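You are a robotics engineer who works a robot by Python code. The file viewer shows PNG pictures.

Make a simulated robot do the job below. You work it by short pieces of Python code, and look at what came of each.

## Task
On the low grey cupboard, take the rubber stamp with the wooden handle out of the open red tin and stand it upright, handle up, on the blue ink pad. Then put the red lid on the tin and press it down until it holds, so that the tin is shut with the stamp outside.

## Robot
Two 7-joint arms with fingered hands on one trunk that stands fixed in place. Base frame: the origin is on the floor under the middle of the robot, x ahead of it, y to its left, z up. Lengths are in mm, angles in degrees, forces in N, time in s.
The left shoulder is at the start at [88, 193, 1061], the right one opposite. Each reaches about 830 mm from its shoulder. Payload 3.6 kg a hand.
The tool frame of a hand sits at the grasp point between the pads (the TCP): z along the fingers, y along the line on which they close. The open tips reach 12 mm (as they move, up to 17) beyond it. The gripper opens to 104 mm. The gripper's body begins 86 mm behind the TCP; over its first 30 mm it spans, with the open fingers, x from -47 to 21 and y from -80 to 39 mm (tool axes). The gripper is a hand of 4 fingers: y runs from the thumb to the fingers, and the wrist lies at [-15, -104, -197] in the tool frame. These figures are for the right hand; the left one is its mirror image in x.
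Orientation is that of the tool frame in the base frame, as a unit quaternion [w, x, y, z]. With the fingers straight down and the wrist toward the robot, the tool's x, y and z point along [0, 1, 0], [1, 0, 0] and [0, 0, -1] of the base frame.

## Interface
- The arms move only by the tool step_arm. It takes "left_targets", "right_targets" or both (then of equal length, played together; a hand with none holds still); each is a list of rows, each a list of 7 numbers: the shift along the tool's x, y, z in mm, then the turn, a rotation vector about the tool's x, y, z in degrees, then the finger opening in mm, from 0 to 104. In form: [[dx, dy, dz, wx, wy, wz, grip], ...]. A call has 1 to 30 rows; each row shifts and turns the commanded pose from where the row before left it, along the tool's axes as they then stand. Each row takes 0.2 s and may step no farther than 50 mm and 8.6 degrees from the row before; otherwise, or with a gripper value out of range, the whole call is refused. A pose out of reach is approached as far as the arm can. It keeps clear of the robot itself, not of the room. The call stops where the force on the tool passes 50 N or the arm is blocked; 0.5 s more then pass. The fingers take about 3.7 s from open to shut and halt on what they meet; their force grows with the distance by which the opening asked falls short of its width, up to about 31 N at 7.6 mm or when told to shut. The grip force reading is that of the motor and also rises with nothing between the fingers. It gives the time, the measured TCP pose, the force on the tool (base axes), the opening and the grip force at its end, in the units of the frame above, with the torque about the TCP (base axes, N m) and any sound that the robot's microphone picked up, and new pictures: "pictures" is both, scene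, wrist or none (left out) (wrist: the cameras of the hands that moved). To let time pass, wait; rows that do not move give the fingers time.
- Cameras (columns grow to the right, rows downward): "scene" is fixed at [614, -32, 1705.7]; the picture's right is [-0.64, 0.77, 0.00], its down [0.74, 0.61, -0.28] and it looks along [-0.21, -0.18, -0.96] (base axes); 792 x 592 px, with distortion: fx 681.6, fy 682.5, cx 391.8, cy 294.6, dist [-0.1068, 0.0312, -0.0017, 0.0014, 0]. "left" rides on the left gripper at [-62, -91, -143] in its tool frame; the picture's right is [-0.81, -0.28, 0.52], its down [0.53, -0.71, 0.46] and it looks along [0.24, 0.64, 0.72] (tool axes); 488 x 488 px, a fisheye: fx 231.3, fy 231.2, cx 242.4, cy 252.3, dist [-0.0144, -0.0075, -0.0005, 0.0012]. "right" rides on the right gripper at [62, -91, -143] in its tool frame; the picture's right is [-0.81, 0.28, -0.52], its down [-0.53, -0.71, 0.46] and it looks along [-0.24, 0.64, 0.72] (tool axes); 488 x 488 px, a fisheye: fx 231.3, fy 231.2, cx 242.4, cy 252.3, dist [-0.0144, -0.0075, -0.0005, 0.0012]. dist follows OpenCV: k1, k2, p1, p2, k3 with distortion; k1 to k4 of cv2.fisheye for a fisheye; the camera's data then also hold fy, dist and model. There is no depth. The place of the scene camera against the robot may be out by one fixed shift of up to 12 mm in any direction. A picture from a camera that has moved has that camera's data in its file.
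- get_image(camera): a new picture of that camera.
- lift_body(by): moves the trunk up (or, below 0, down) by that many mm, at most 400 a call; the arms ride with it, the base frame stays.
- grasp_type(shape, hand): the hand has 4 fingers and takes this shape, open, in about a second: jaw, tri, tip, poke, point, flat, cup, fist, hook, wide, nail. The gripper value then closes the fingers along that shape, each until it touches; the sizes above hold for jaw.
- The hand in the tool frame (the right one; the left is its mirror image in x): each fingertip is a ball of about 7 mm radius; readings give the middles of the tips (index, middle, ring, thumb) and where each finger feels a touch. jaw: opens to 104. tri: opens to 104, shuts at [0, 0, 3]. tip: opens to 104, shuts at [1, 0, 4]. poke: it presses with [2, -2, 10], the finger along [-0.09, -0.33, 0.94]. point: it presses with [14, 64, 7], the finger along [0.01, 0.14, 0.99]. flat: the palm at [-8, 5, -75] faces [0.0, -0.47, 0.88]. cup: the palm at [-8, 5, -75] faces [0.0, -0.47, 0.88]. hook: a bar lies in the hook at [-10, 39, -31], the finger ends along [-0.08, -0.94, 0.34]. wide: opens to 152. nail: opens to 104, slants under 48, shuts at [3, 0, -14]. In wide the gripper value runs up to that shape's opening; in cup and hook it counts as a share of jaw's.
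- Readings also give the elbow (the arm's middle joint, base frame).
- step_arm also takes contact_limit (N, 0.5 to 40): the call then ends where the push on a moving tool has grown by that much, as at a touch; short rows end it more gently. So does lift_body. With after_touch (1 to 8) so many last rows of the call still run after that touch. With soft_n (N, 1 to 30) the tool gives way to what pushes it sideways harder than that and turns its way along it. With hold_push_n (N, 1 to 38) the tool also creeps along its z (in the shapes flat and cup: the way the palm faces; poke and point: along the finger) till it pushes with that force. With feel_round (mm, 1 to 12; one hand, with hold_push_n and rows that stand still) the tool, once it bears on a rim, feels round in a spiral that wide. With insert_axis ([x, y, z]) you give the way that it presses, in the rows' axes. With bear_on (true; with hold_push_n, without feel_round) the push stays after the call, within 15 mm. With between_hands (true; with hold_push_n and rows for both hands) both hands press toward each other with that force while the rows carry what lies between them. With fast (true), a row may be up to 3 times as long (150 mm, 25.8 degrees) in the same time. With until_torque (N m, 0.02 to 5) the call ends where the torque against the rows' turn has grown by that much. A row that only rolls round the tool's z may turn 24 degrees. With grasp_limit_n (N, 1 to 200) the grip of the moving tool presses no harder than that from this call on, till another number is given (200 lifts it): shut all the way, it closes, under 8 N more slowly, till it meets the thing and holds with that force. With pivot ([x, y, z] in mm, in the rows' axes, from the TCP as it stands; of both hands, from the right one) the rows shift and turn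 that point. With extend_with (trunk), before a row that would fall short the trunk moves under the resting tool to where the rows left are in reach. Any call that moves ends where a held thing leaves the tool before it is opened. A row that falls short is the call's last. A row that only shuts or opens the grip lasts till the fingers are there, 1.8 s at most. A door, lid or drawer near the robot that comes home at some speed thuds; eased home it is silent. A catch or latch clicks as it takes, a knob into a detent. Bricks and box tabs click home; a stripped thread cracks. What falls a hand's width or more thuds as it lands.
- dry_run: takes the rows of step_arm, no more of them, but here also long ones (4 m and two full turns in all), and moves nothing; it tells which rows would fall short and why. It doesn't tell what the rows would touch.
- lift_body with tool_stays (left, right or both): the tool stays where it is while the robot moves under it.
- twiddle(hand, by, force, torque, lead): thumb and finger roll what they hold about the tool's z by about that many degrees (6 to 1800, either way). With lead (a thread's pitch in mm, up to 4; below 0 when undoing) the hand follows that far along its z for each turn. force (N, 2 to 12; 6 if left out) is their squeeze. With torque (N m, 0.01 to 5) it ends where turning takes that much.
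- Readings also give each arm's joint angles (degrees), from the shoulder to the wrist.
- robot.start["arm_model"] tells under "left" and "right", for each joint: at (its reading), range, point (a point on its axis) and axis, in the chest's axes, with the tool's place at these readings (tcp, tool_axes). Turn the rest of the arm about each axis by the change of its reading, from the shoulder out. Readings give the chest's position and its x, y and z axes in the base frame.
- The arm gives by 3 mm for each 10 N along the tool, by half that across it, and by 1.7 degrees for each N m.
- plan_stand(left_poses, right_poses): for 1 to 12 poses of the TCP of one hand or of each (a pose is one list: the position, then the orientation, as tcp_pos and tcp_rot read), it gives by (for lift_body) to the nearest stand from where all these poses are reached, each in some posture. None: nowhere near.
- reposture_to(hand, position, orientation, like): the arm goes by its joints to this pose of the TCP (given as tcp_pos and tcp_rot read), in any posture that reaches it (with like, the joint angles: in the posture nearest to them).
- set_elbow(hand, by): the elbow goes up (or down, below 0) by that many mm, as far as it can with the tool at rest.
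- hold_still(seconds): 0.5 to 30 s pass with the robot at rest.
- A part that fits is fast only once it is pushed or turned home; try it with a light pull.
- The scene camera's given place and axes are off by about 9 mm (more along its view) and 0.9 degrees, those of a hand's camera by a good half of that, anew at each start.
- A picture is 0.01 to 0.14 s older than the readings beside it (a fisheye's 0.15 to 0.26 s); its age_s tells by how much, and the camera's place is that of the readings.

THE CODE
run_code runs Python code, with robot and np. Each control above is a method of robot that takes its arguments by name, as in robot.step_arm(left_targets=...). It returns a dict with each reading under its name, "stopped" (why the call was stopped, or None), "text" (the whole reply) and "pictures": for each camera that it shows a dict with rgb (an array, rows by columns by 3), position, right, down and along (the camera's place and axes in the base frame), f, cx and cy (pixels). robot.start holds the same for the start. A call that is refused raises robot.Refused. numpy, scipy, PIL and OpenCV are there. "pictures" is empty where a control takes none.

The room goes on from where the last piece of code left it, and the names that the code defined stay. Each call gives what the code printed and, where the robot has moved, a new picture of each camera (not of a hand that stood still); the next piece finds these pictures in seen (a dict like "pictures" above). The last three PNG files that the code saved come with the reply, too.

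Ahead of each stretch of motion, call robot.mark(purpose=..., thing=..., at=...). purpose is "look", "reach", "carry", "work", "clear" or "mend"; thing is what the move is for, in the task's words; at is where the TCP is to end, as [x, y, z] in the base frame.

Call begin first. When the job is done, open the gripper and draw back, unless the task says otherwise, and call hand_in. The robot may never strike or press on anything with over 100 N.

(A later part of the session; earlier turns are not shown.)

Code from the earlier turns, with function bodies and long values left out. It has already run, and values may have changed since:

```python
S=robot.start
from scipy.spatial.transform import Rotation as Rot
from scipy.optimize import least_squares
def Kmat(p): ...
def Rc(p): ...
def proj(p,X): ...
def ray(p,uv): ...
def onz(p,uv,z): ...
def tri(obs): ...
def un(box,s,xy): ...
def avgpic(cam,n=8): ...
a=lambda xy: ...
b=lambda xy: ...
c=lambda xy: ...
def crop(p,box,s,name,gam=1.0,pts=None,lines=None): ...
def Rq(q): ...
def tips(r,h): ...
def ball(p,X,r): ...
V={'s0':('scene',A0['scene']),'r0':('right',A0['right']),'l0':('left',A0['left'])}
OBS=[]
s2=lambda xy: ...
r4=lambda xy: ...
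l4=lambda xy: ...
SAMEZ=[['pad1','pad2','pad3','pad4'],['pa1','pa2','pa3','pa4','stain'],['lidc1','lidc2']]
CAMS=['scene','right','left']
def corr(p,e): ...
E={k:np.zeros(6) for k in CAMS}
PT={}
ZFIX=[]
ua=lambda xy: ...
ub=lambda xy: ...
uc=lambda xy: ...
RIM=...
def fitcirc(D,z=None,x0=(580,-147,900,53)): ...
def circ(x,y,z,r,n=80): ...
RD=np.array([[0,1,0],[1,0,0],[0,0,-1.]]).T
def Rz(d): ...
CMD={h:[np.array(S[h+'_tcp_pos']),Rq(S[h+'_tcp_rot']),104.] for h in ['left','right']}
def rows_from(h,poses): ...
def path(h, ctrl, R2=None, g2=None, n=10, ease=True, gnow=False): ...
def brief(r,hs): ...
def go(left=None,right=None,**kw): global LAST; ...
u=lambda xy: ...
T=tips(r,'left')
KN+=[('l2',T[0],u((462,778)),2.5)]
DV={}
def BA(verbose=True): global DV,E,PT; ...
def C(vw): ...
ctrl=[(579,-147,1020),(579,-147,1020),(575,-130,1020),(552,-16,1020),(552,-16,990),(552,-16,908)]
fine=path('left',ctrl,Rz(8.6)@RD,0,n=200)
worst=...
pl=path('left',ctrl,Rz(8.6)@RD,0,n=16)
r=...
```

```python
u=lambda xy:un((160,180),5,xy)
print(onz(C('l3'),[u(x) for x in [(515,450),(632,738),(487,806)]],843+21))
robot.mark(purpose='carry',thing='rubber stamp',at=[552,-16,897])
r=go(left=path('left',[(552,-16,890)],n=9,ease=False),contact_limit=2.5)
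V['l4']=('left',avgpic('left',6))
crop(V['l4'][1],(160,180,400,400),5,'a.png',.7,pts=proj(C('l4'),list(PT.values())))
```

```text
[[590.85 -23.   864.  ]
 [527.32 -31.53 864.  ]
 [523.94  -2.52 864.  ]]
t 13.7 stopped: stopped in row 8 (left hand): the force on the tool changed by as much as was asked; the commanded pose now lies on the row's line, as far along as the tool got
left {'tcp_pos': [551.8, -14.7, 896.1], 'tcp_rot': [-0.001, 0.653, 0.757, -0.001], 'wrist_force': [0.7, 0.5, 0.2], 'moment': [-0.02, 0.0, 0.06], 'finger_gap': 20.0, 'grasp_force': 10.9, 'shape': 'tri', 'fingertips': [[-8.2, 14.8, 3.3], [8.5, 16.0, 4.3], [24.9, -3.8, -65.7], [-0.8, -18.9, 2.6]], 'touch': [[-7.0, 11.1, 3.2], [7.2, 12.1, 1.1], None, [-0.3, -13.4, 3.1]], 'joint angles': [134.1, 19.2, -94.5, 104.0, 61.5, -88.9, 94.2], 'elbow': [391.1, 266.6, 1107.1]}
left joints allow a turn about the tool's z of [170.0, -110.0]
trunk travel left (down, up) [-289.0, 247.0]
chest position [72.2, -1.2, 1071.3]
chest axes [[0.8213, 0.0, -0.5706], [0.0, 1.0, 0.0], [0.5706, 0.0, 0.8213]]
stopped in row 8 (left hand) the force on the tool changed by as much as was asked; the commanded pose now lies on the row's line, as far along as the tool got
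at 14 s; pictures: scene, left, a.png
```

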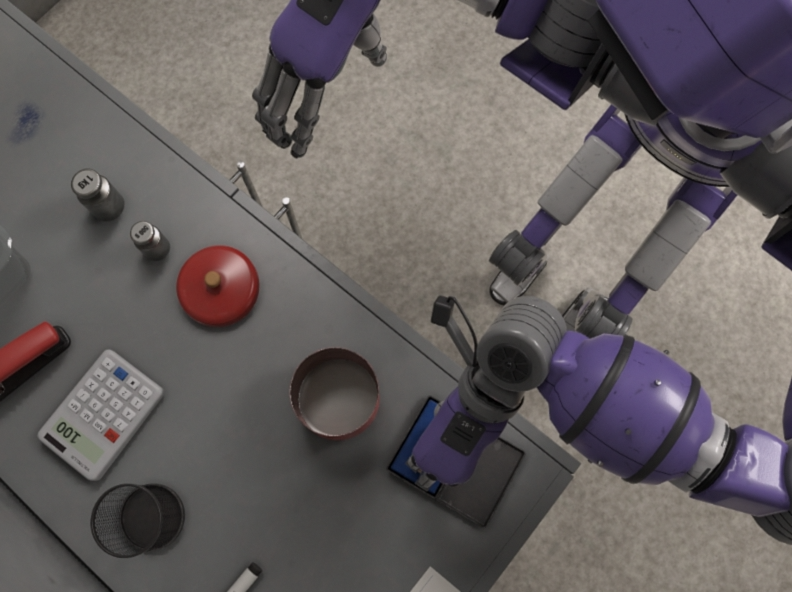

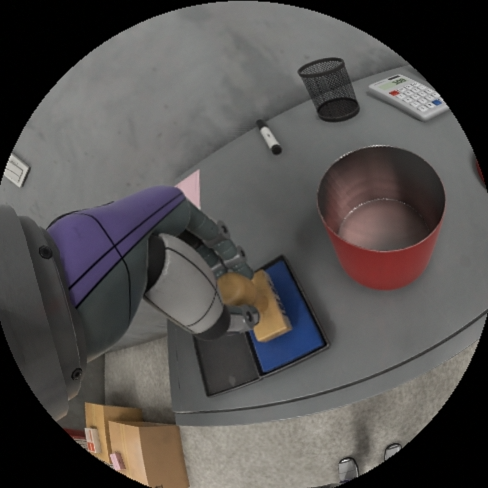

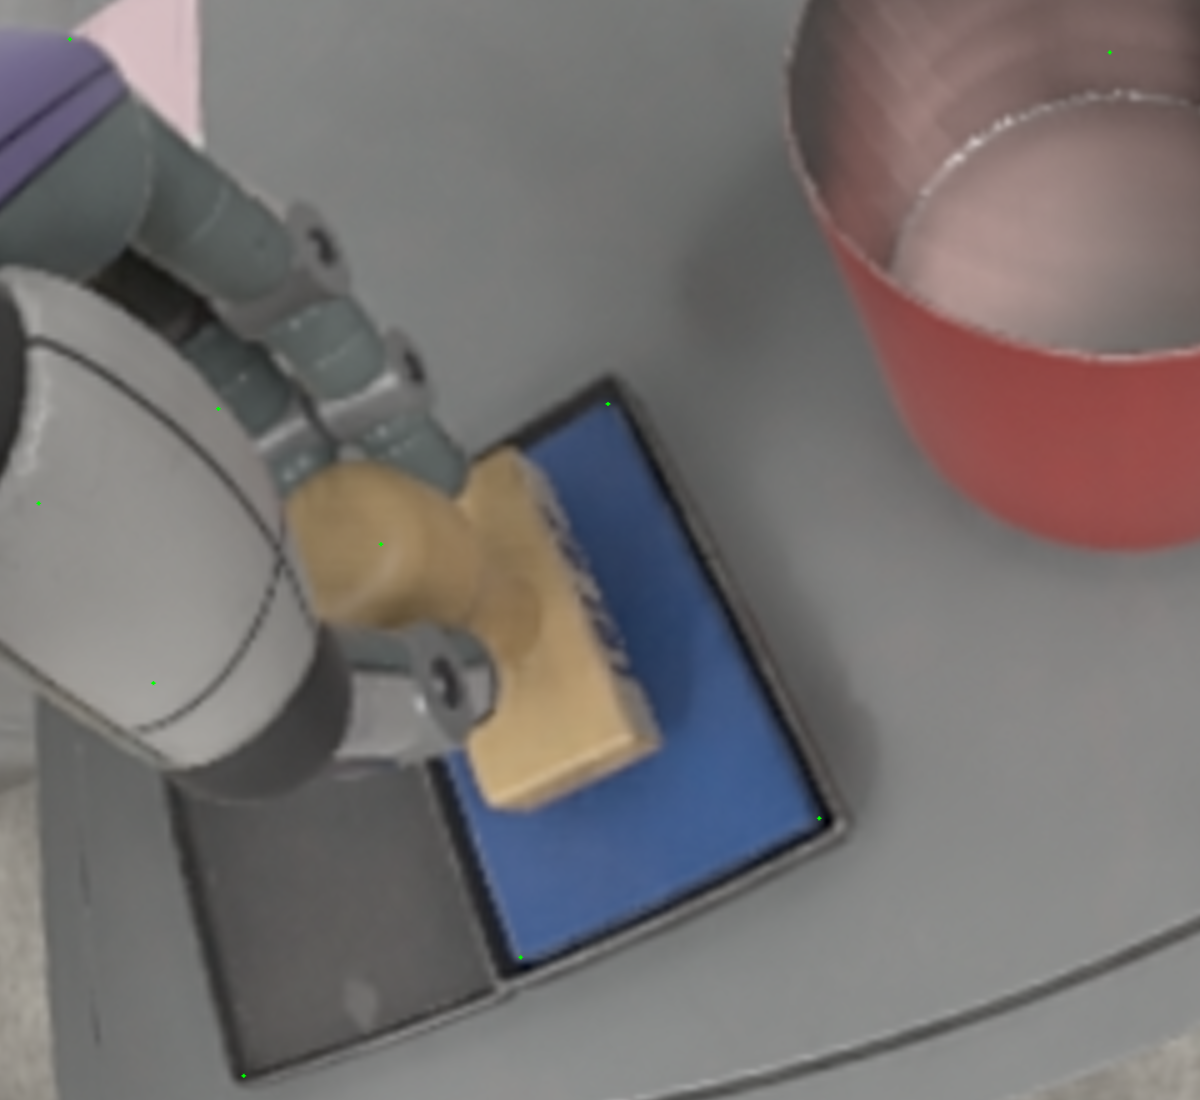

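```python
CMD['left'][0]=np.array([552,-16,896.])
robot.mark(purpose='clear',thing='rubber stamp',at=[545,75,975])
r=go(left=[[CMD['left'][0],CMD['left'][1],48.]])
r=go(left=path('left',[(552,-16,965),(552,-16,975),(545,75,975)],RD,80,n=9))
V['l5']=('left',avgpic('left',8)); V['s5']=('scene',avgpic('scene',8)); V['r5']=('right',avgpic('right',4)); RL5=r
crop(V['l5'][1],(190,70,488,430),4,'a.png',.7,pts=proj(C('l5'),list(PT.values())))
crop(V['s5'][1],(280,338,490,510),6,'b.png',.7)
crop(V['l2'][1],(430,160,480,205),22,'c.png',.6,lines=[proj(C('l2'),circ(569.5,-370.7,z,rr)) for z,rr in [(858.3,8),(856,11),(851,11),(839,4.5)]])
```

```text
t 15.3 stopped: None
left {'tcp_pos': [551.9, -14.8, 896.1], 'tcp_rot': [-0.001, 0.653, 0.757, -0.001], 'wrist_force': [-0.3, 0.5, -0.1], 'mean force': [0.04, -0.05, 0.12], 'moment': [-0.04, 0.01, 0.0], 'finger_gap': 46.8, 'grasp_force': 0.0, 'shape': 'tri', 'fingertips': [[-8.9, 30.3, 4.2], [8.4, 31.9, 3.6], [25.1, -6.3, -55.7], [-0.7, -31.1, 3.2]], 'joint angles': [134.1, 19.2, -94.5, 104.0, 61.5, -88.9, 94.2], 'elbow': [391.1, 266.6, 1107.1]}
left joints allow a turn about the tool's z of [170.0, -110.0]
trunk travel left (down, up) [-289.0, 247.0]
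chest position [72.2, -1.2, 1071.3]
chest axes [[0.8212, 0.0, -0.5706], [0.0, 1.0, 0.0], [0.5706, 0.0, 0.8212]]
t 17.5 stopped: None
left {'tcp_pos': [545.5, 76.6, 974.8], 'tcp_rot': [0.003, 0.706, 0.708, 0.001], 'wrist_force': [0.0, -0.3, 0.2], 'moment': [-0.02, 0.01, -0.02], 'finger_gap': 81.2, 'grasp_force': 0.0, 'shape': 'tri', 'fingertips': [[-8.5, 46.2, 4.3], [8.9, 46.5, 4.4], [25.1, -6.3, -55.7], [-0.1, -48.0, 3.3]], 'joint angles': [140.0, 37.8, -87.1, 112.5, 69.9, -86.8, 75.1], 'elbow': [342.4, 363.0, 1129.4]}
left joints allow a turn about the tool's z of [160.0, -140.0]
trunk travel left (down, up) [-289.0, 247.0]
chest position [72.3, -1.2, 1071.0]
chest axes [[0.8211, 0.0, -0.5708], [0.0, 1.0, 0.0], [0.5708, 0.0, 0.8211]]
at 18 s; pictures: scene, left, a.png, b.png, c.png
```

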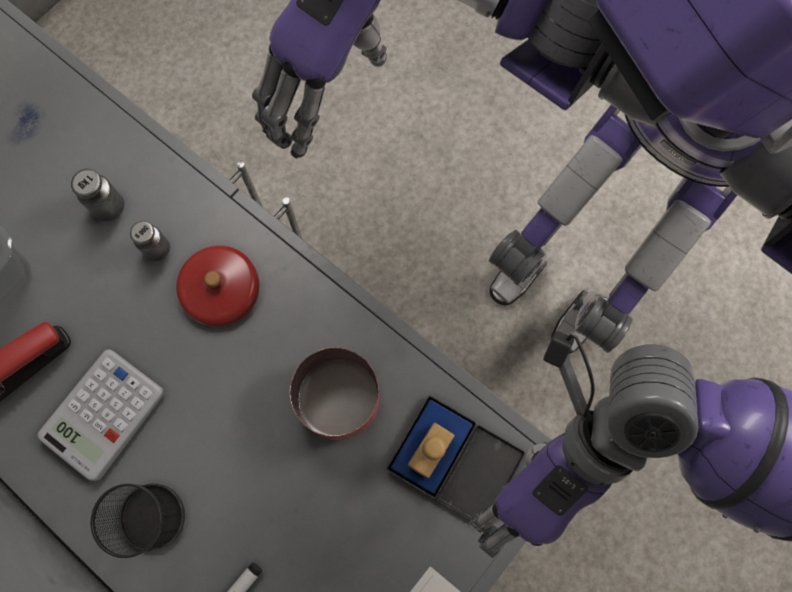

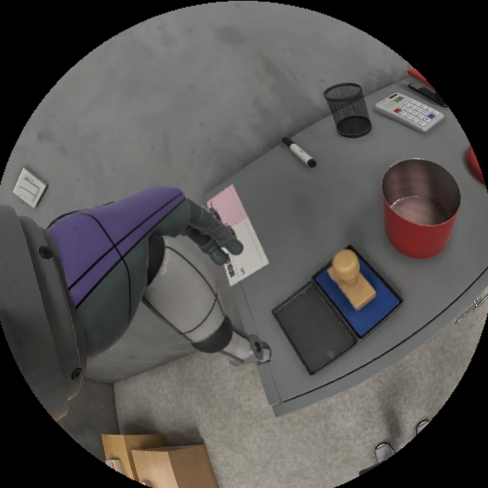

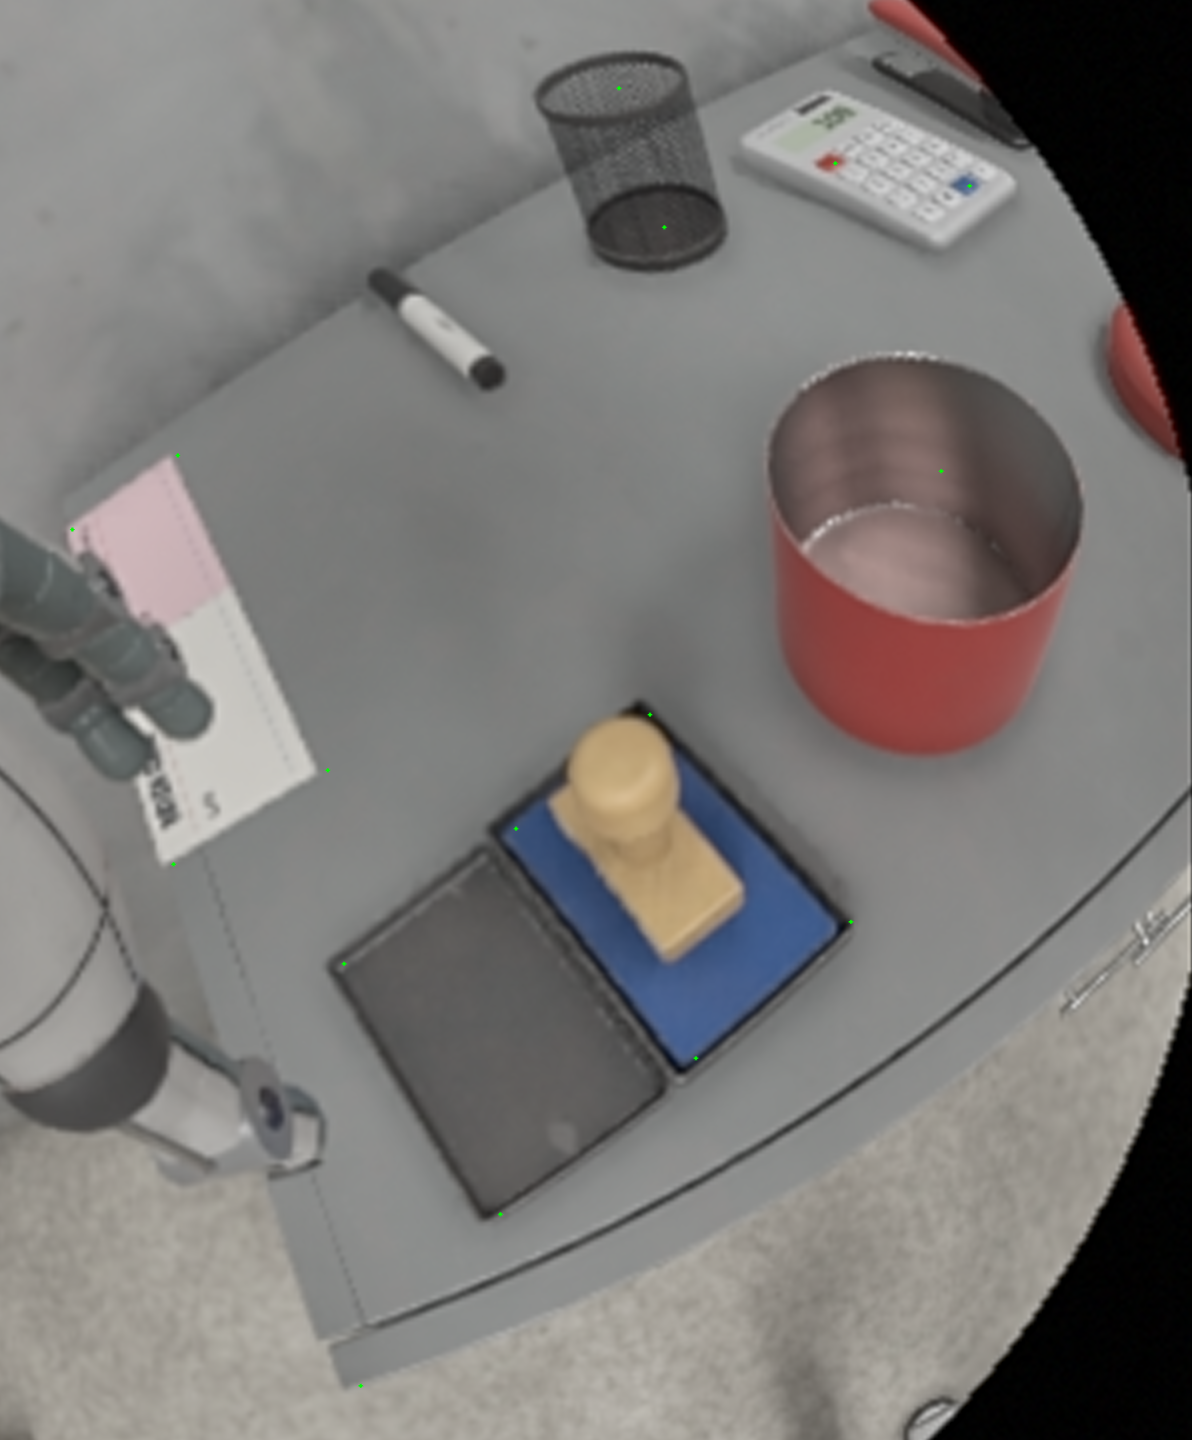

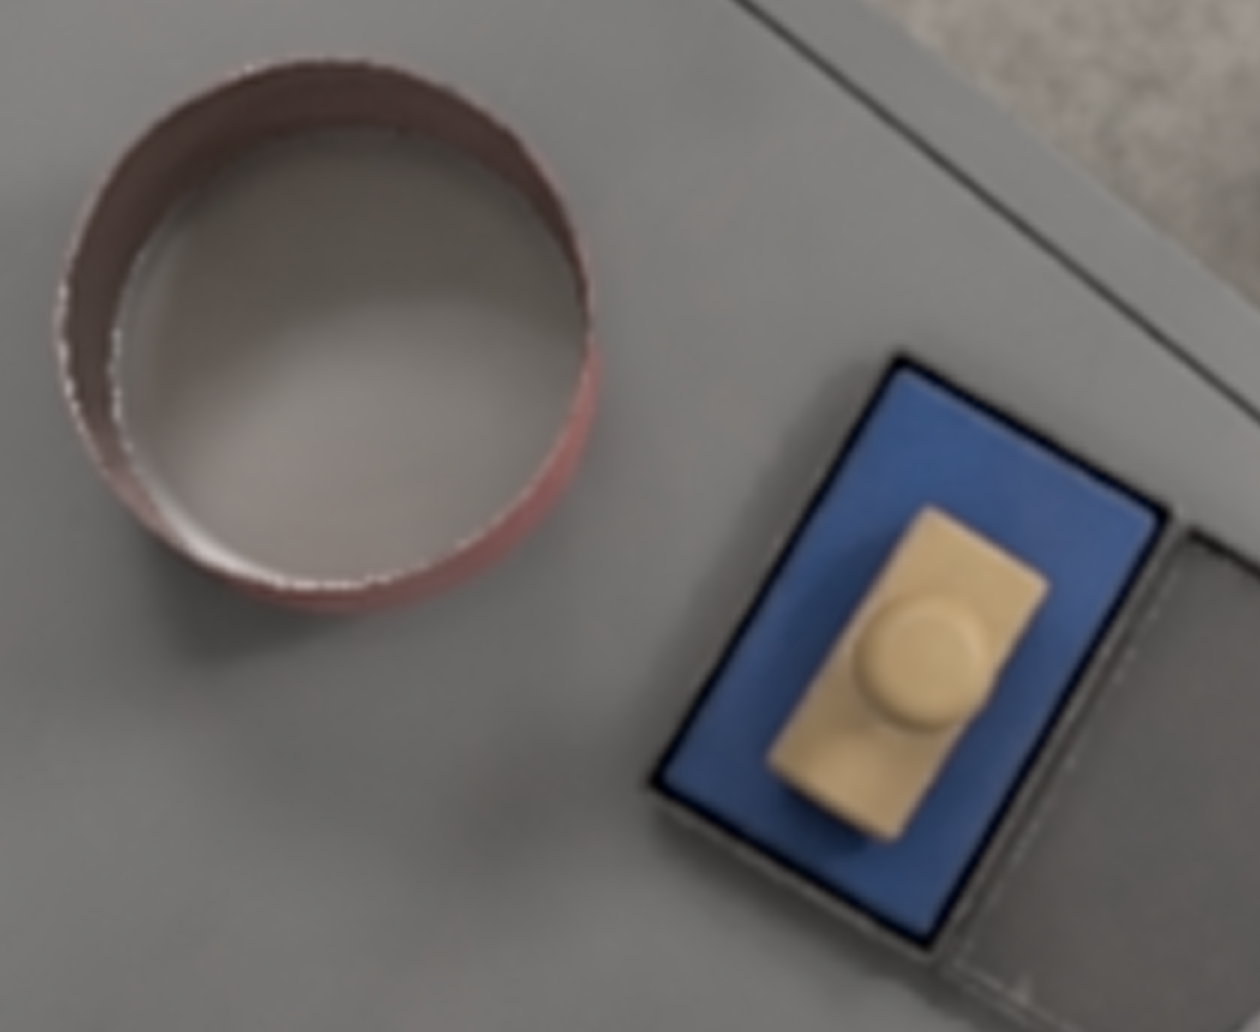

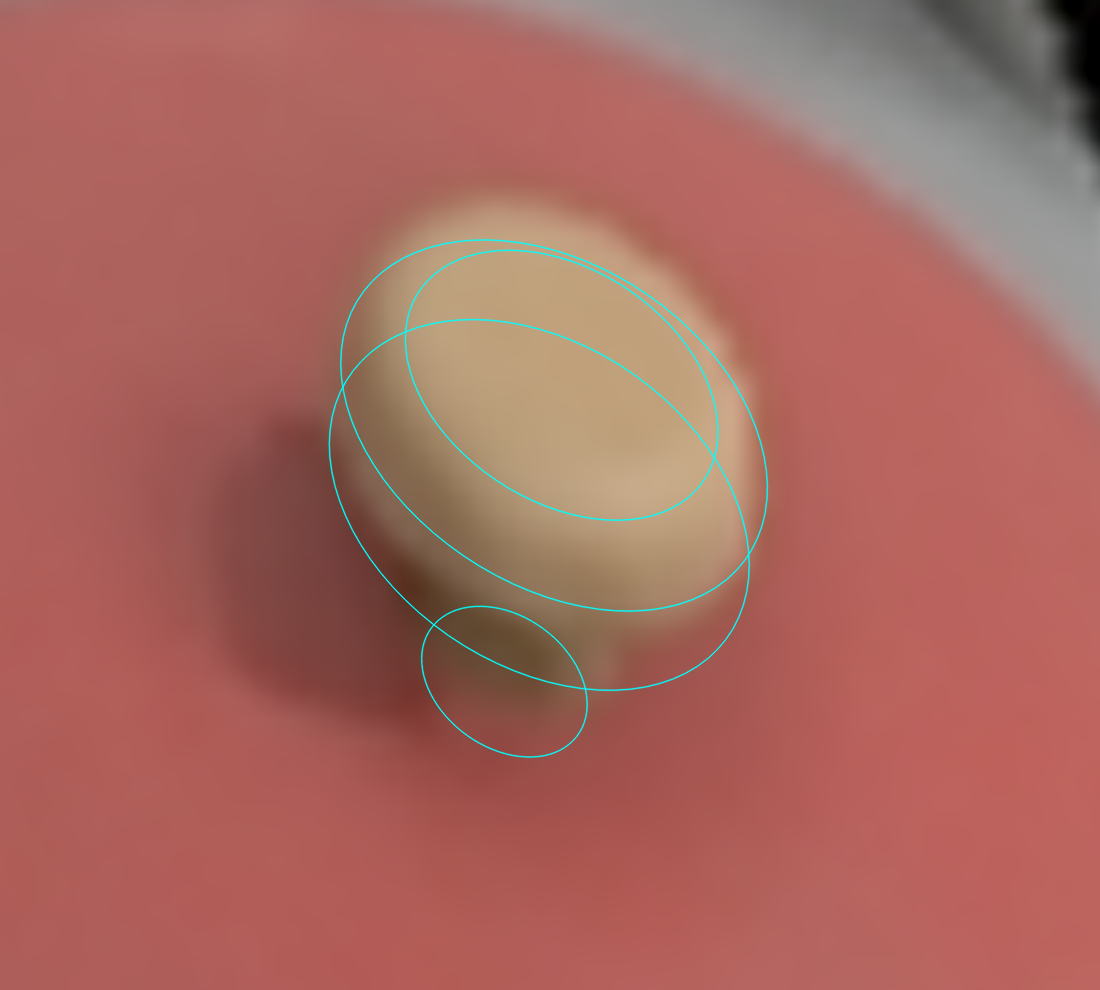

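```python
u=lambda xy:un((190,70),4,xy)
for k,xy,s in [('red',(829,161),.4),('blue',(964,184),.4),('cupT',(613,88),1.),('cupB',(656,226),1.),('pad1',(838,924),.6),('pad2',(682,1064),.6),('pad3',(504,831),.6),('lidc1',(486,1219),.8),('lidc2',(329,964),.8),('pa1',(318,771),.6),('pa2',(163,867),.6),('pa4',(171,455),.6),('door',(346,1389),.8)]:
    OBS.append(('l5',k,u(xy),s))
u=lambda xy:un((160,180),5,xy)
for k,xy,s in [('pad1',(828,821),.6),('pad2',(546,959),.6),('pad4',(628,426),.6),('lidc1',(276,1076),.8)]: OBS.append(('l3',k,u(xy),s))
for k,xy,s in [('pad1',(817,817),.6),('pad2',(521,962),.6),('pad4',(608,401),.6),('lidc1',(238,1082),.8)]: OBS.append(('l4',k,u(xy),s))
def blob(vw,name,rad=7):
    im=V[vw][1]['f32']; c0=proj(C(vw),PT[name])[0]
    yy,xx=np.mgrid[:im.shape[0],:im.shape[1]]
    for it in range(2):
        w=(im[...,0]-im[...,2]) if name=='red' else (im[...,2]-im[...,0])
        m=np.hypot(xx-c0[0],yy-c0[1])<rad; w=np.clip(w-0.35*w[m].max(),0,None)*m
        c0=np.array([(w*xx).sum(),(w*yy).sum()])/w.sum()
    return c0
for vw in ['l3','l4']:
    for n in ['red','blue']: OBS.append((vw,n,blob(vw,n),.4))
BA(False); print(PT['knob'],{v:Rc(V[v][1])@DV[v][:3] for v in DV})
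pr=path('right',[(565,-370,1040),(569,-371,895)],RD,40,n=13)
d=robot.dry_run(right_targets=rows_from('right',pr+[[np.array(x,float),RD,40] for x in [(569,-371,853),(569,-371,960),(581,-147,960),(581,-147,910)]])); print(d['text'])
if 'every row is in reach' in d['text']:
    robot.mark(purpose='reach',thing='red lid',at=[569,-371,857])
    r=robot.grasp_type(shape='tri',hand='right')
    r=go(right=pr); RR6=r
    V['r6']=('right',avgpic('right',8)); V['s6']=('scene',avgpic('scene',6))
    print(V['r6'][1]['position'])
    T=tips(r,'right')
    crop(V['r6'][1],(20,100,340,420),4,'a.png',.7,pts=proj(C('r6'),list(PT.values())),lines=[ball(C('r6'),x,7) for x in T])
    crop(V['r6'][1],(160,245,290,375),9,'b.png',.7,lines=[proj(C('r6'),circ(*PT['knob'][:2],z,rr)) for z,rr in [(860,8),(854,10.7),(819.5,55),(832,55)]])
```

```text
[ 569.58 -370.71  857.85] {'r0': array([0.17, 0.1 , 0.67]), 'l0': array([0.42, 0.69, 0.13]), 'l1': array([-0.13,  0.3 ,  1.86]), 'l2': array([-0.4 , -0.33, -2.11]), 'l3': array([-0.23,  0.64,  1.9 ]), 'l4': array([ 0.64,  0.74, -1.55]), 'l5': array([-0.61, -3.05, -1.57])}
every row is in reach
right fingertips at the last pose, as now bent (base frame): [[640.0, -141.0, 907.0], [641.0, -158.0, 906.0], [641.0, -175.0, 910.0], [523.0, -147.0, 908.0]]
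t 21.5 stopped: None
right {'tcp_pos': [570.2, -370.4, 895.8], 'tcp_rot': [0.0, 0.707, 0.707, 0.0], 'wrist_force': [-0.1, -0.5, 0.4], 'moment': [-0.01, 0.01, -0.01], 'finger_gap': 35.6, 'grasp_force': 0.0, 'shape': 'tri', 'fingertips': [[8.9, 24.4, 2.9], [-9.1, 22.4, 3.0], [-24.7, -7.6, -57.1], [1.2, -19.4, 1.1]], 'joint angles': [113.0, 74.4, -69.9, 101.4, -108.3, 66.1, -151.4], 'elbow': [199.2, -487.1, 1048.3]}
right joints allow a turn about the tool's z of [160.0, -10.0]
trunk travel left (down, up) [-289.0, 247.0]
chest position [72.2, -1.2, 1071.4]
chest axes [[0.8213, 0.0, -0.5705], [0.0, 1.0, 0.0], [0.5705, 0.0, 0.8213]]
[ 480.4 -308.7 1038.4]
at 22 s; pictures: scene, right, a.png, b.png
```

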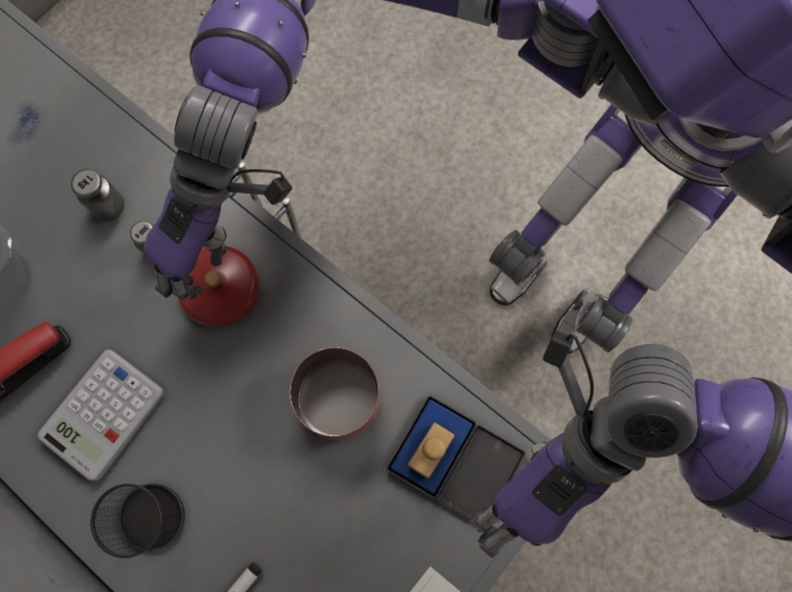

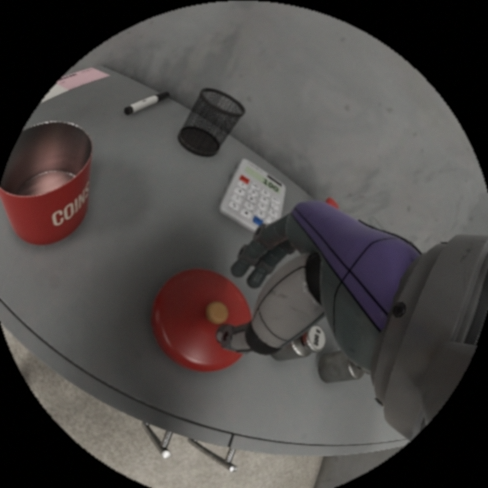

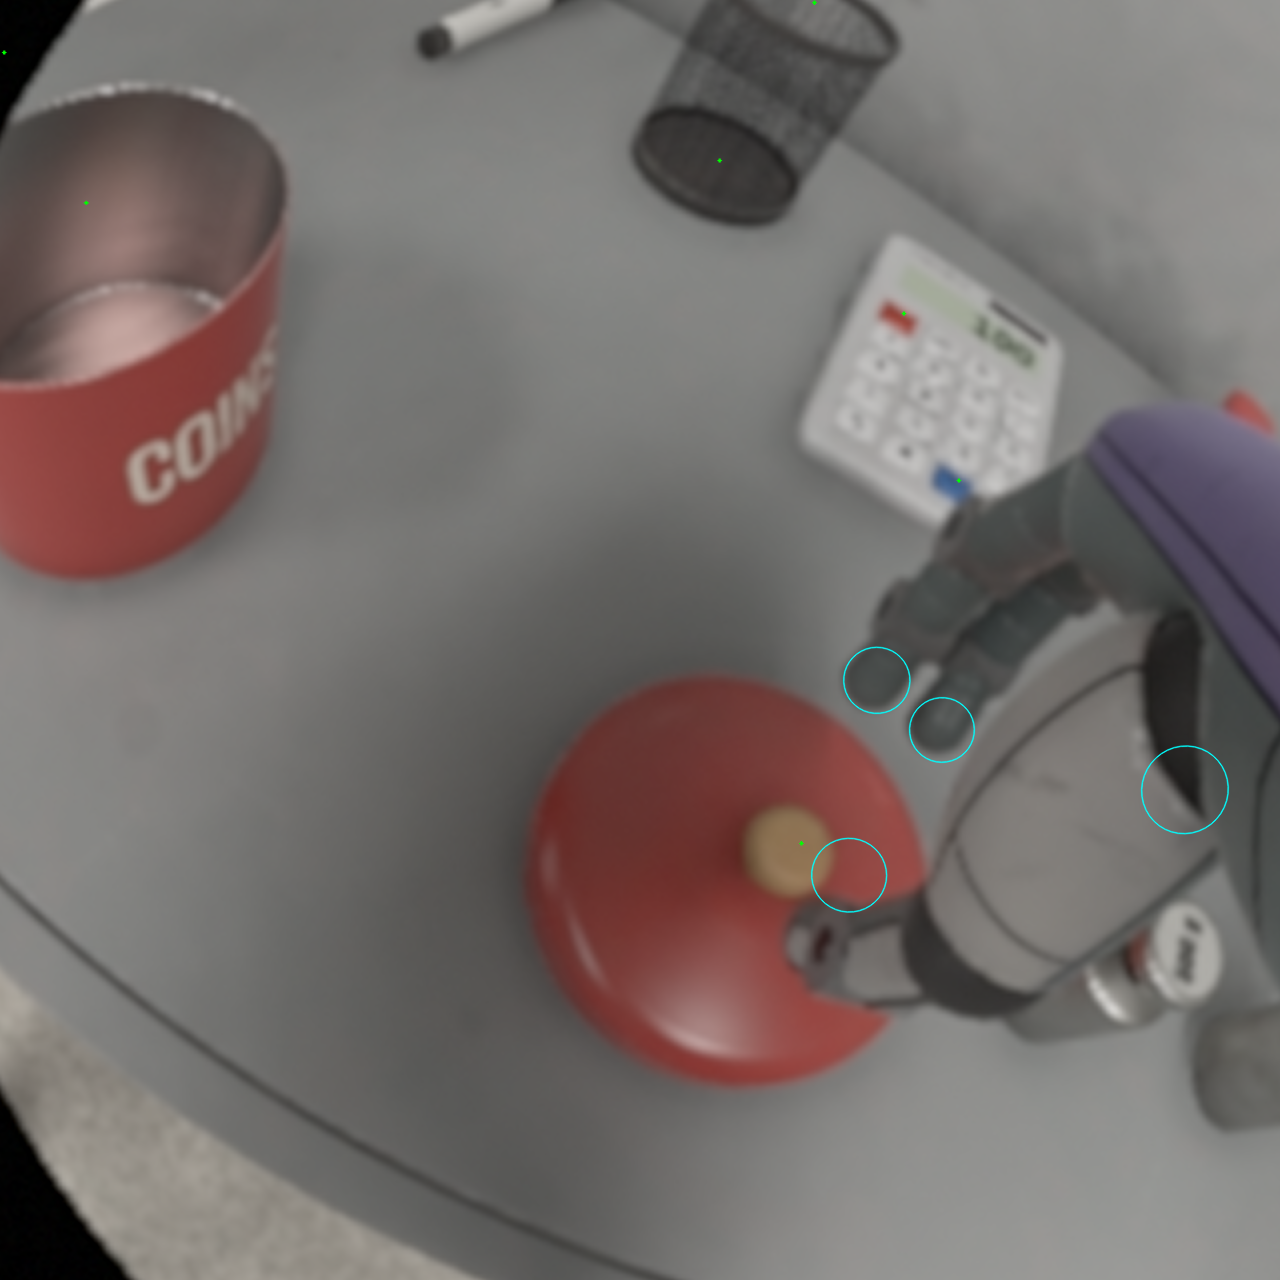

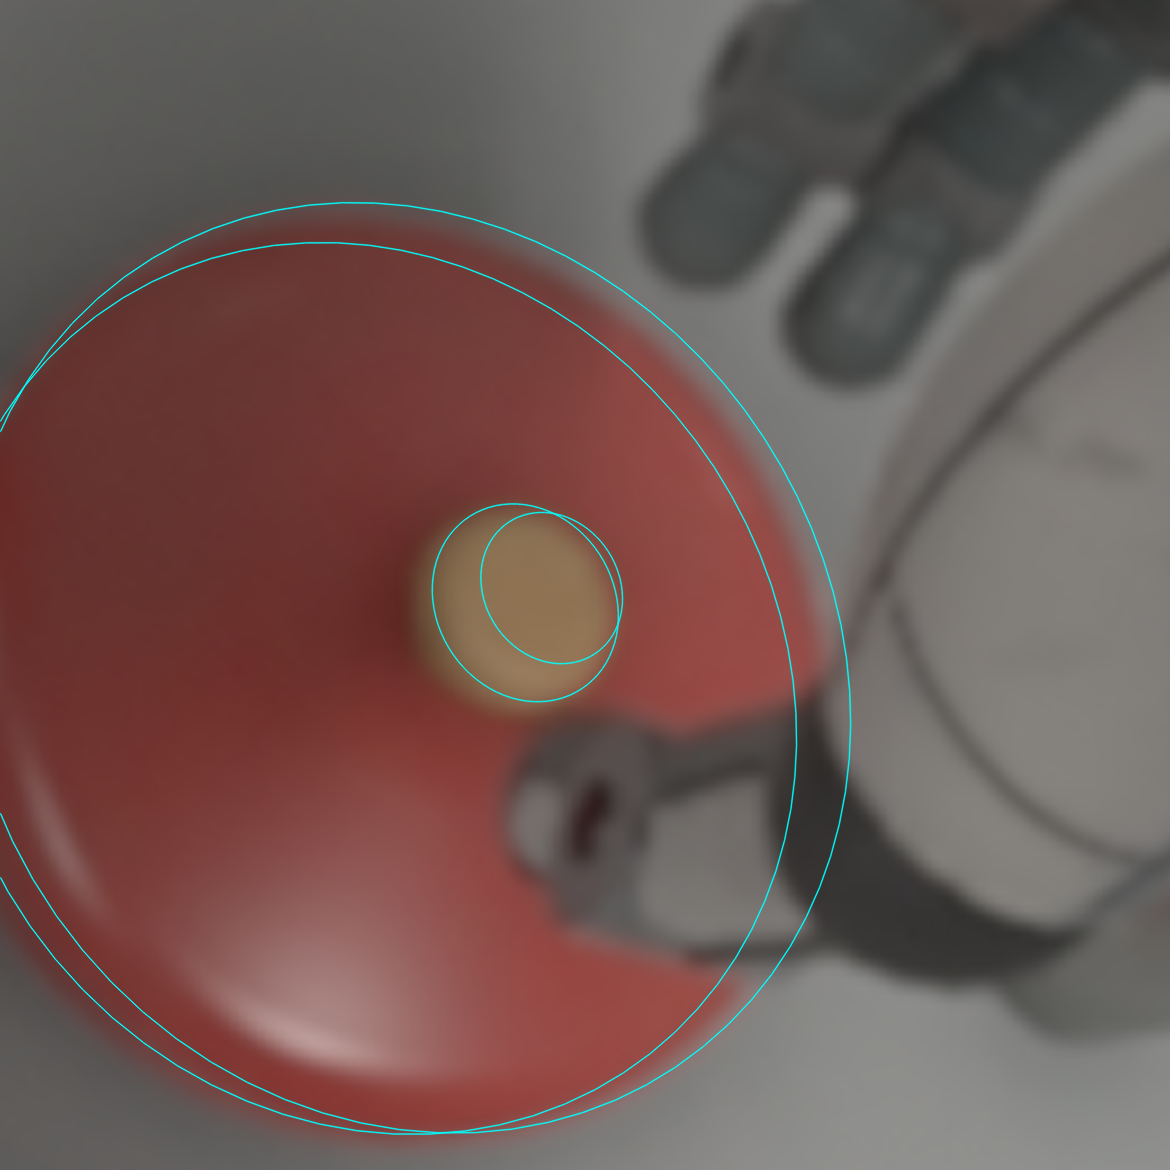

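```python
u=lambda xy:un((20,100),4,xy)
for n in ['red','blue']: OBS.append(('r6',n,blob('r6',n,8),.4))
OBS.append(('r6','cupB',u((715,163)),1.)); OBS.append(('r6','knob',un((160,245),9,(521,602)),.8))
KN+=[('r6',T[0],u((873,680)),3),('r6',T[1],u((938,724)),3)]
BA(False); print(PT['knob'],PT['pa1'],E,{v:Rc(V[v][1])@DV[v][:3] for v in DV})
from scipy.ndimage import map_coordinates, gaussian_filter1d
from scipy.spatial import ConvexHull
def revolve(c,prof,tilt=(0,0),n=120):
    X=np.vstack([circ(0,0,z,r,n) for z,r in prof]); return X@Rot.from_rotvec(np.radians([tilt[0],tilt[1],0])).as_matrix().T+np.array(c)
def hull(cam,X):
    q=proj(cam,X); H=ConvexHull(q); return q[np.r_[H.vertices,H.vertices[0]]],H.equations
def sil_edges(vw,X,w=5,n=90,chan='red'):
    im=V[vw][1]['f32']; L,eq=hull(C(vw),X)
    s=np.r_[0,np.cumsum(np.linalg.norm(np.diff(L,axis=0),axis=1))]; t=np.linspace(0,s[-1],n,endpoint=False)
    q=np.c_[np.interp(t,s,L[:,0]),np.interp(t,s,L[:,1])]; out=[]; d=np.arange(-w,w+.01,.1)
    for p in q:
        nn=eq[np.argmax(eq[:,:2]@p+eq[:,2]),:2]; pts=p+np.outer(d,nn)
        pr=np.array([map_coordinates(im[...,k],pts.T[::-1],order=1) for k in range(3)])
        red=(pr[0]-pr[1])/(pr[0]+5)
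        if chan=='red':
            if red[0]<.35 or red[-1]>.12 or pr[1,-1]<45: continue
            g=gaussian_filter1d(pr[1],5,order=1)
        else:
            if red[-1]<.4 or red[0]>.38 or red[0]<.12: continue
            g=-gaussian_filter1d(pr[1],5,order=1)
        i=np.argmax(g)
        if 8<i<len(d)-8:
            ww=np.clip(g-.5*g[i],0,None)*(abs(d-d[i])<2); out.append(p+nn*(ww@d)/ww.sum())
    return np.array(out)
def sil_res(cam,X,e):
    L,eq=hull(cam,X); return (e@eq[:,:2].T+eq[:,2]).max(1)
lidprof=lambda R,h:[(0,R),(h,R),(h+2.2,R-1),(h+4,R-3.5),(h+5.2,R-8),(22,6)]
X0=revolve((569.6,-370.7,819.5),lidprof(55.3,11))
ED={v:sil_edges(v,X0) for v in ['s0','s5','r0','l0','l1','l2','r6']}
print({v:len(e) for v,e in ED.items()})
s=least_squares(lambda x:np.concatenate([sil_res(C(v),revolve(x[:3],lidprof(x[3],x[4])),e) for v,e in ED.items()]),[569.6,-370.7,819.5,55.3,11],loss='soft_l1',f_scale=.3,diff_step=1e-4)
LID=s.x; print('lid',LID,s.fun.std())
kprof=lambda R,h:[(0,R-3),(-.9,R-.9),(-3,R),(-h+3,R),(-h+.9,R-.9),(-h,R-3)]
EK={v:sil_edges(v,revolve((569.6,-370.7,860),kprof(10.8,9)),w=4,n=30,chan='k') for v in ['s0','s5','r0','l1','l2','r6']}
s=least_squares(lambda x:np.concatenate([sil_res(C(v),revolve(x[:3],kprof(x[3],x[4])),e) for v,e in EK.items() if len(e)]),[569.6,-370.7,860,10.8,9],loss='soft_l1',f_scale=.3,diff_step=1e-4)
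KNOB=s.x; print('knob',KNOB,s.fun.std(),{v:len(e) for v,e in EK.items()})
XL=revolve(LID[:3],lidprof(*LID[3:])); XK=revolve(KNOB[:3],kprof(*KNOB[3:]))
crop(V['r6'][1],(140,258,265,383),8,'a.png',.7,pts=ED['r6'],lines=[hull(C('r6'),XL)[0],hull(C('r6'),XK)[0]])
crop(V['l2'][1],(395,150,488,260),9,'b.png',.7,pts=ED['l2'],lines=[hull(C('l2'),XL)[0],hull(C('l2'),XK)[0]])
crop(V['l4'][1],(305,135,455,300),7,'c.png',.7,lines=[proj(C('l4'),circ(580.8,-147.3,z,52.4)) for z in (819.5,899)])
```

```text
[ 569.46 -370.71  856.35] [668.64  75.76 817.62] {'scene': array([-7.35,  1.  , -0.78, -0.88,  0.64,  0.05]), 'right': array([ 2.6 , -3.26, -3.64, -0.34,  0.1 ,  0.06]), 'left': array([ 2.19,  0.52,  4.87, -0.09,  0.07,  0.  ])} {'r0': array([-0.02,  0.36,  0.05]), 'l0': array([0.55, 0.6 , 0.4 ]), 'l1': array([-0.18,  0.2 ,  1.69]), 'l2': array([-0.52, -0.36, -2.38]), 'l3': array([-0.22,  0.74,  1.86]), 'l4': array([ 0.65,  0.86, -1.6 ]), 'l5': array([-0.58, -2.92, -1.43]), 'r6': array([ 0.25, -0.35,  0.76])}
{'s0': 90, 's5': 90, 'r0': 90, 'l0': 58, 'l1': 86, 'l2': 67, 'r6': 66}
lid [ 569.99 -371.03  814.48   55.28   14.42] 0.6814819441462782
knob [ 568.92 -370.82  859.7     9.72    9.41] 0.6385218784514529 {'s0': 25, 's5': 25, 'r0': 30, 'l1': 30, 'l2': 30, 'r6': 28}
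at 22 s; pictures: a.png, b.png, c.png
```

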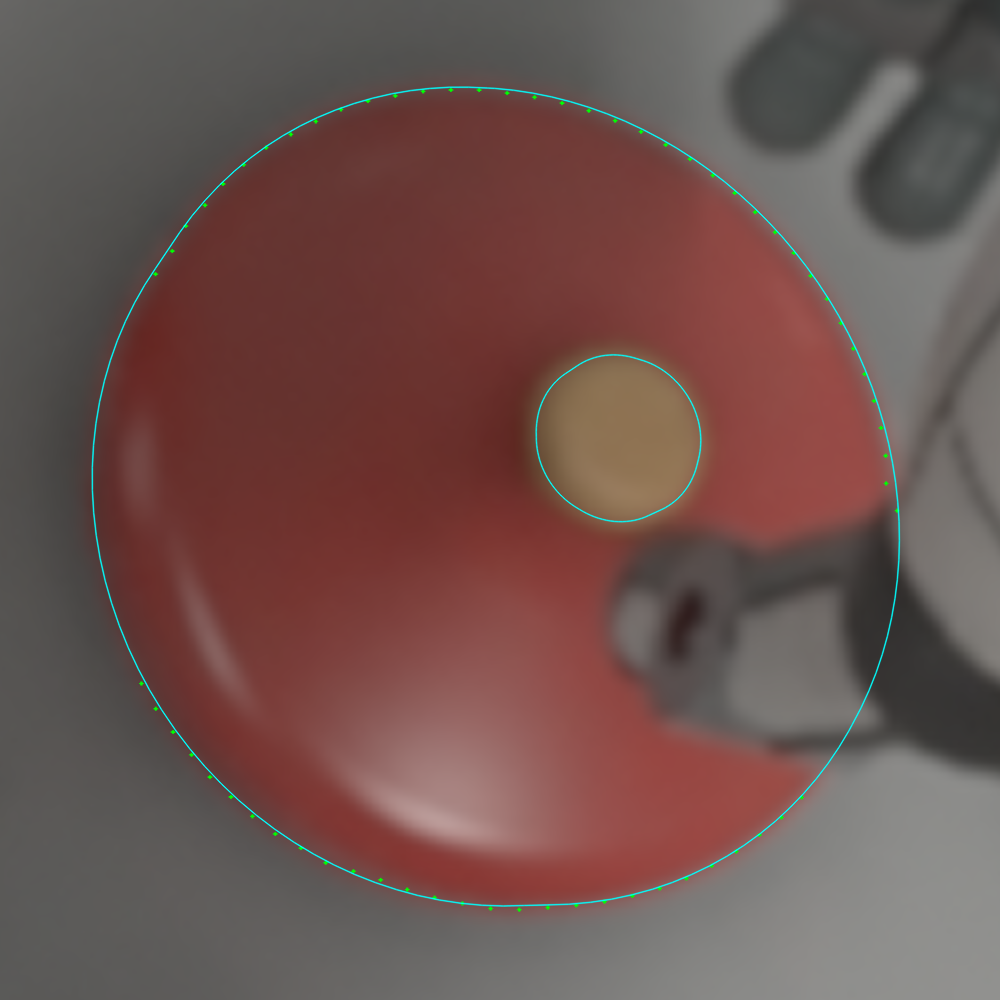

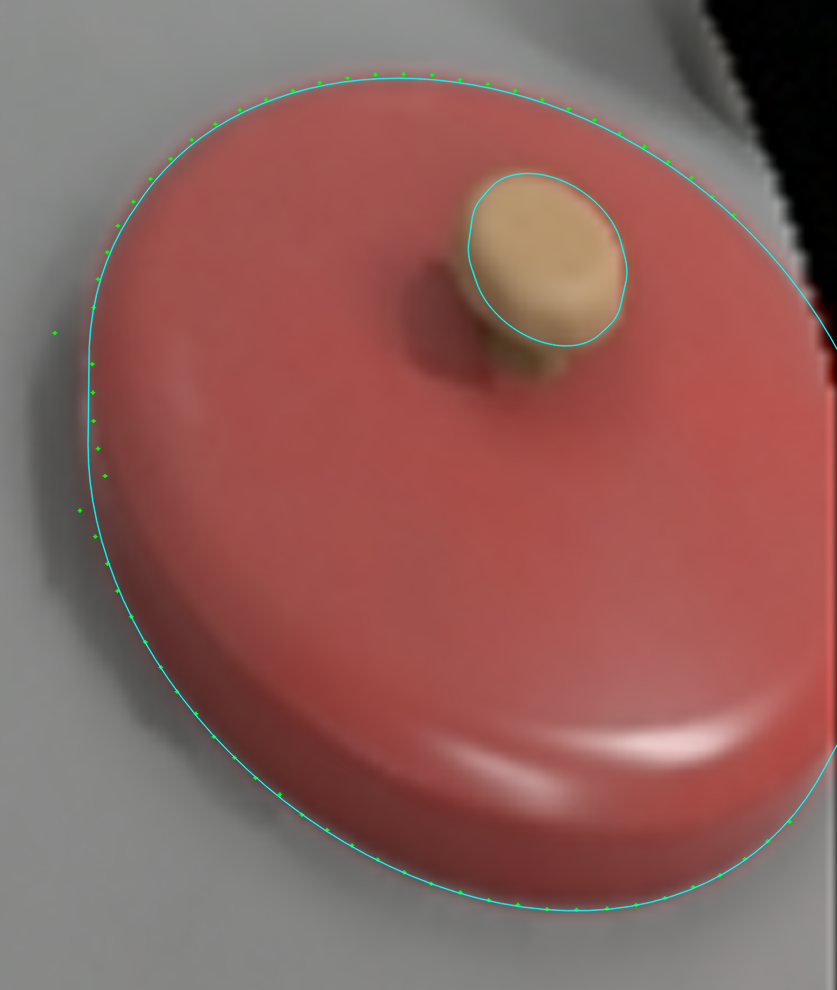

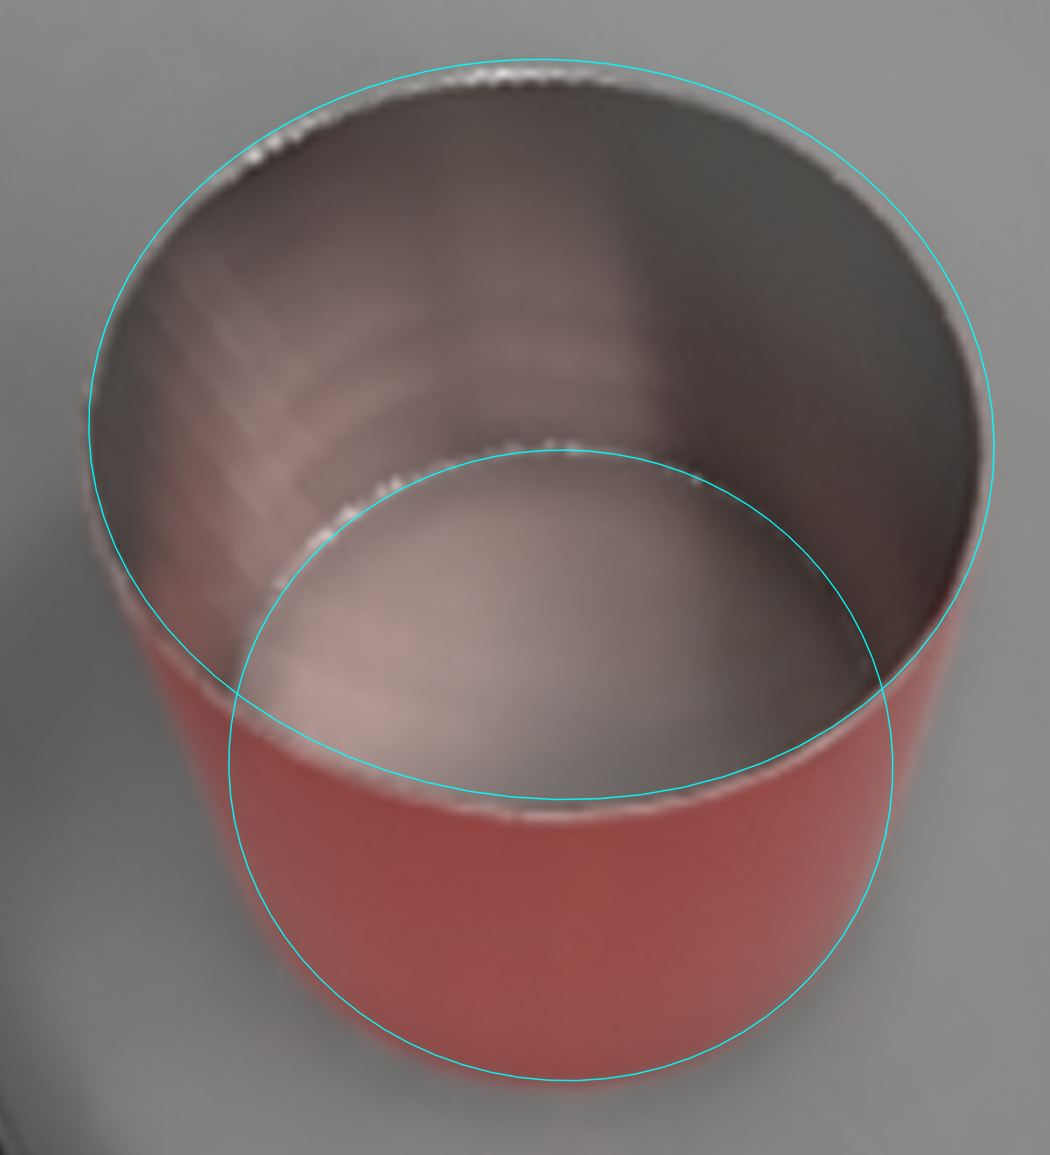

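```python
RIM2={'l4':[un((305,135),7,x) for x in [(505,74),(256,155),(86,400),(90,505),(160,645),(400,798),(555,817),(700,801),(850,723),(987,460),(935,285),(770,127),(600,78)]],
's5':[un((280,338),6,x) for x in [(61,320),(66,375),(330,585),(380,581),(500,521),(592,310),(330,58),(240,73),(490,115),(130,505)]],
'l5':[un((190,70),4,x) for x in [(900,355),(810,382),(769,465),(800,552),(950,622),(1030,602),(1083,510),(1030,403)]],
'r6':[un((20,100),4,x) for x in [(135,89),(220,101),(290,195),(235,297),(130,365),(20,386),(60,100)]]}
TIN,sd=fitcirc(RIM2); print(TIN,sd,fitcirc(RIM))
robot.mark(purpose='reach',thing='red lid',at=[569.3,-371,855])
r=go(right=path('right',[(569.3,-371,855)],n=5),contact_limit=3)
if not r['stopped']:
    V['r7']=('right',avgpic('right',2))
    r=go(right=[[CMD['right'][0],RD,0.]],grasp_limit_n=15)
V['r8']=('right',avgpic('right',8)); V['s8']=('scene',avgpic('scene',6)); RR8=r
T=tips(r,'right'); print(V['r8'][1]['position'])
crop(V['r8'][1],(140,220,320,400),6,'a.png',.7,lines=[hull(C('r8'),XL)[0],hull(C('r8'),XK)[0]]+[ball(C('r8'),x,7) for x in T])
crop(V['s8'][1],(150,220,280,340),8,'b.png',.7,lines=[hull(C('s8'),XL)[0],hull(C('s8'),XK)[0]]+[ball(C('s8'),x,7) for x in T])
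```

```text
[ 581.   -146.88  895.84   52.77] 0.5894892116707431 (array([ 580.2 , -146.93,  897.32,   52.46]), np.float64(0.49649928031212215))
t 23.9 stopped: stopped in row 5 (right hand): the force on the tool changed by as much as was asked; the commanded pose now lies on the row's line, as far along as the tool got
right {'tcp_pos': [571.1, -371.2, 858.5], 'tcp_rot': [0.001, 0.707, 0.707, 0.001], 'wrist_force': [-0.5, 0.8, 0.8], 'moment': [0.01, -0.06, 0.01], 'finger_gap': 40.3, 'grasp_force': 0.0, 'shape': 'tri', 'fingertips': [[8.9, 26.6, 3.6], [-9.2, 26.7, 3.5], [-25.0, -6.6, -55.0], [1.0, -28.2, 2.8]], 'touch': [None, [-5.9, 25.2, 11.2], None, None], 'joint angles': [108.4, 74.7, -71.4, 101.7, -111.4, 60.7, -149.6], 'elbow': [194.1, -487.4, 1038.9]}
right joints allow a turn about the tool's z of [170.0, -10.0]
trunk travel left (down, up) [-289.0, 247.0]
chest position [72.0, -1.1, 1071.4]
chest axes [[0.8214, 0.0, -0.5703], [0.0, 1.0, -0.0001], [0.5703, 0.0001, 0.8214]]
stopped in row 5 (right hand) the force on the tool changed by as much as was asked; the commanded pose now lies on the row's line, as far along as the tool got
[ 480.6 -307.9 1001.5]
at 24 s; pictures: scene, right, a.png, b.png
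```

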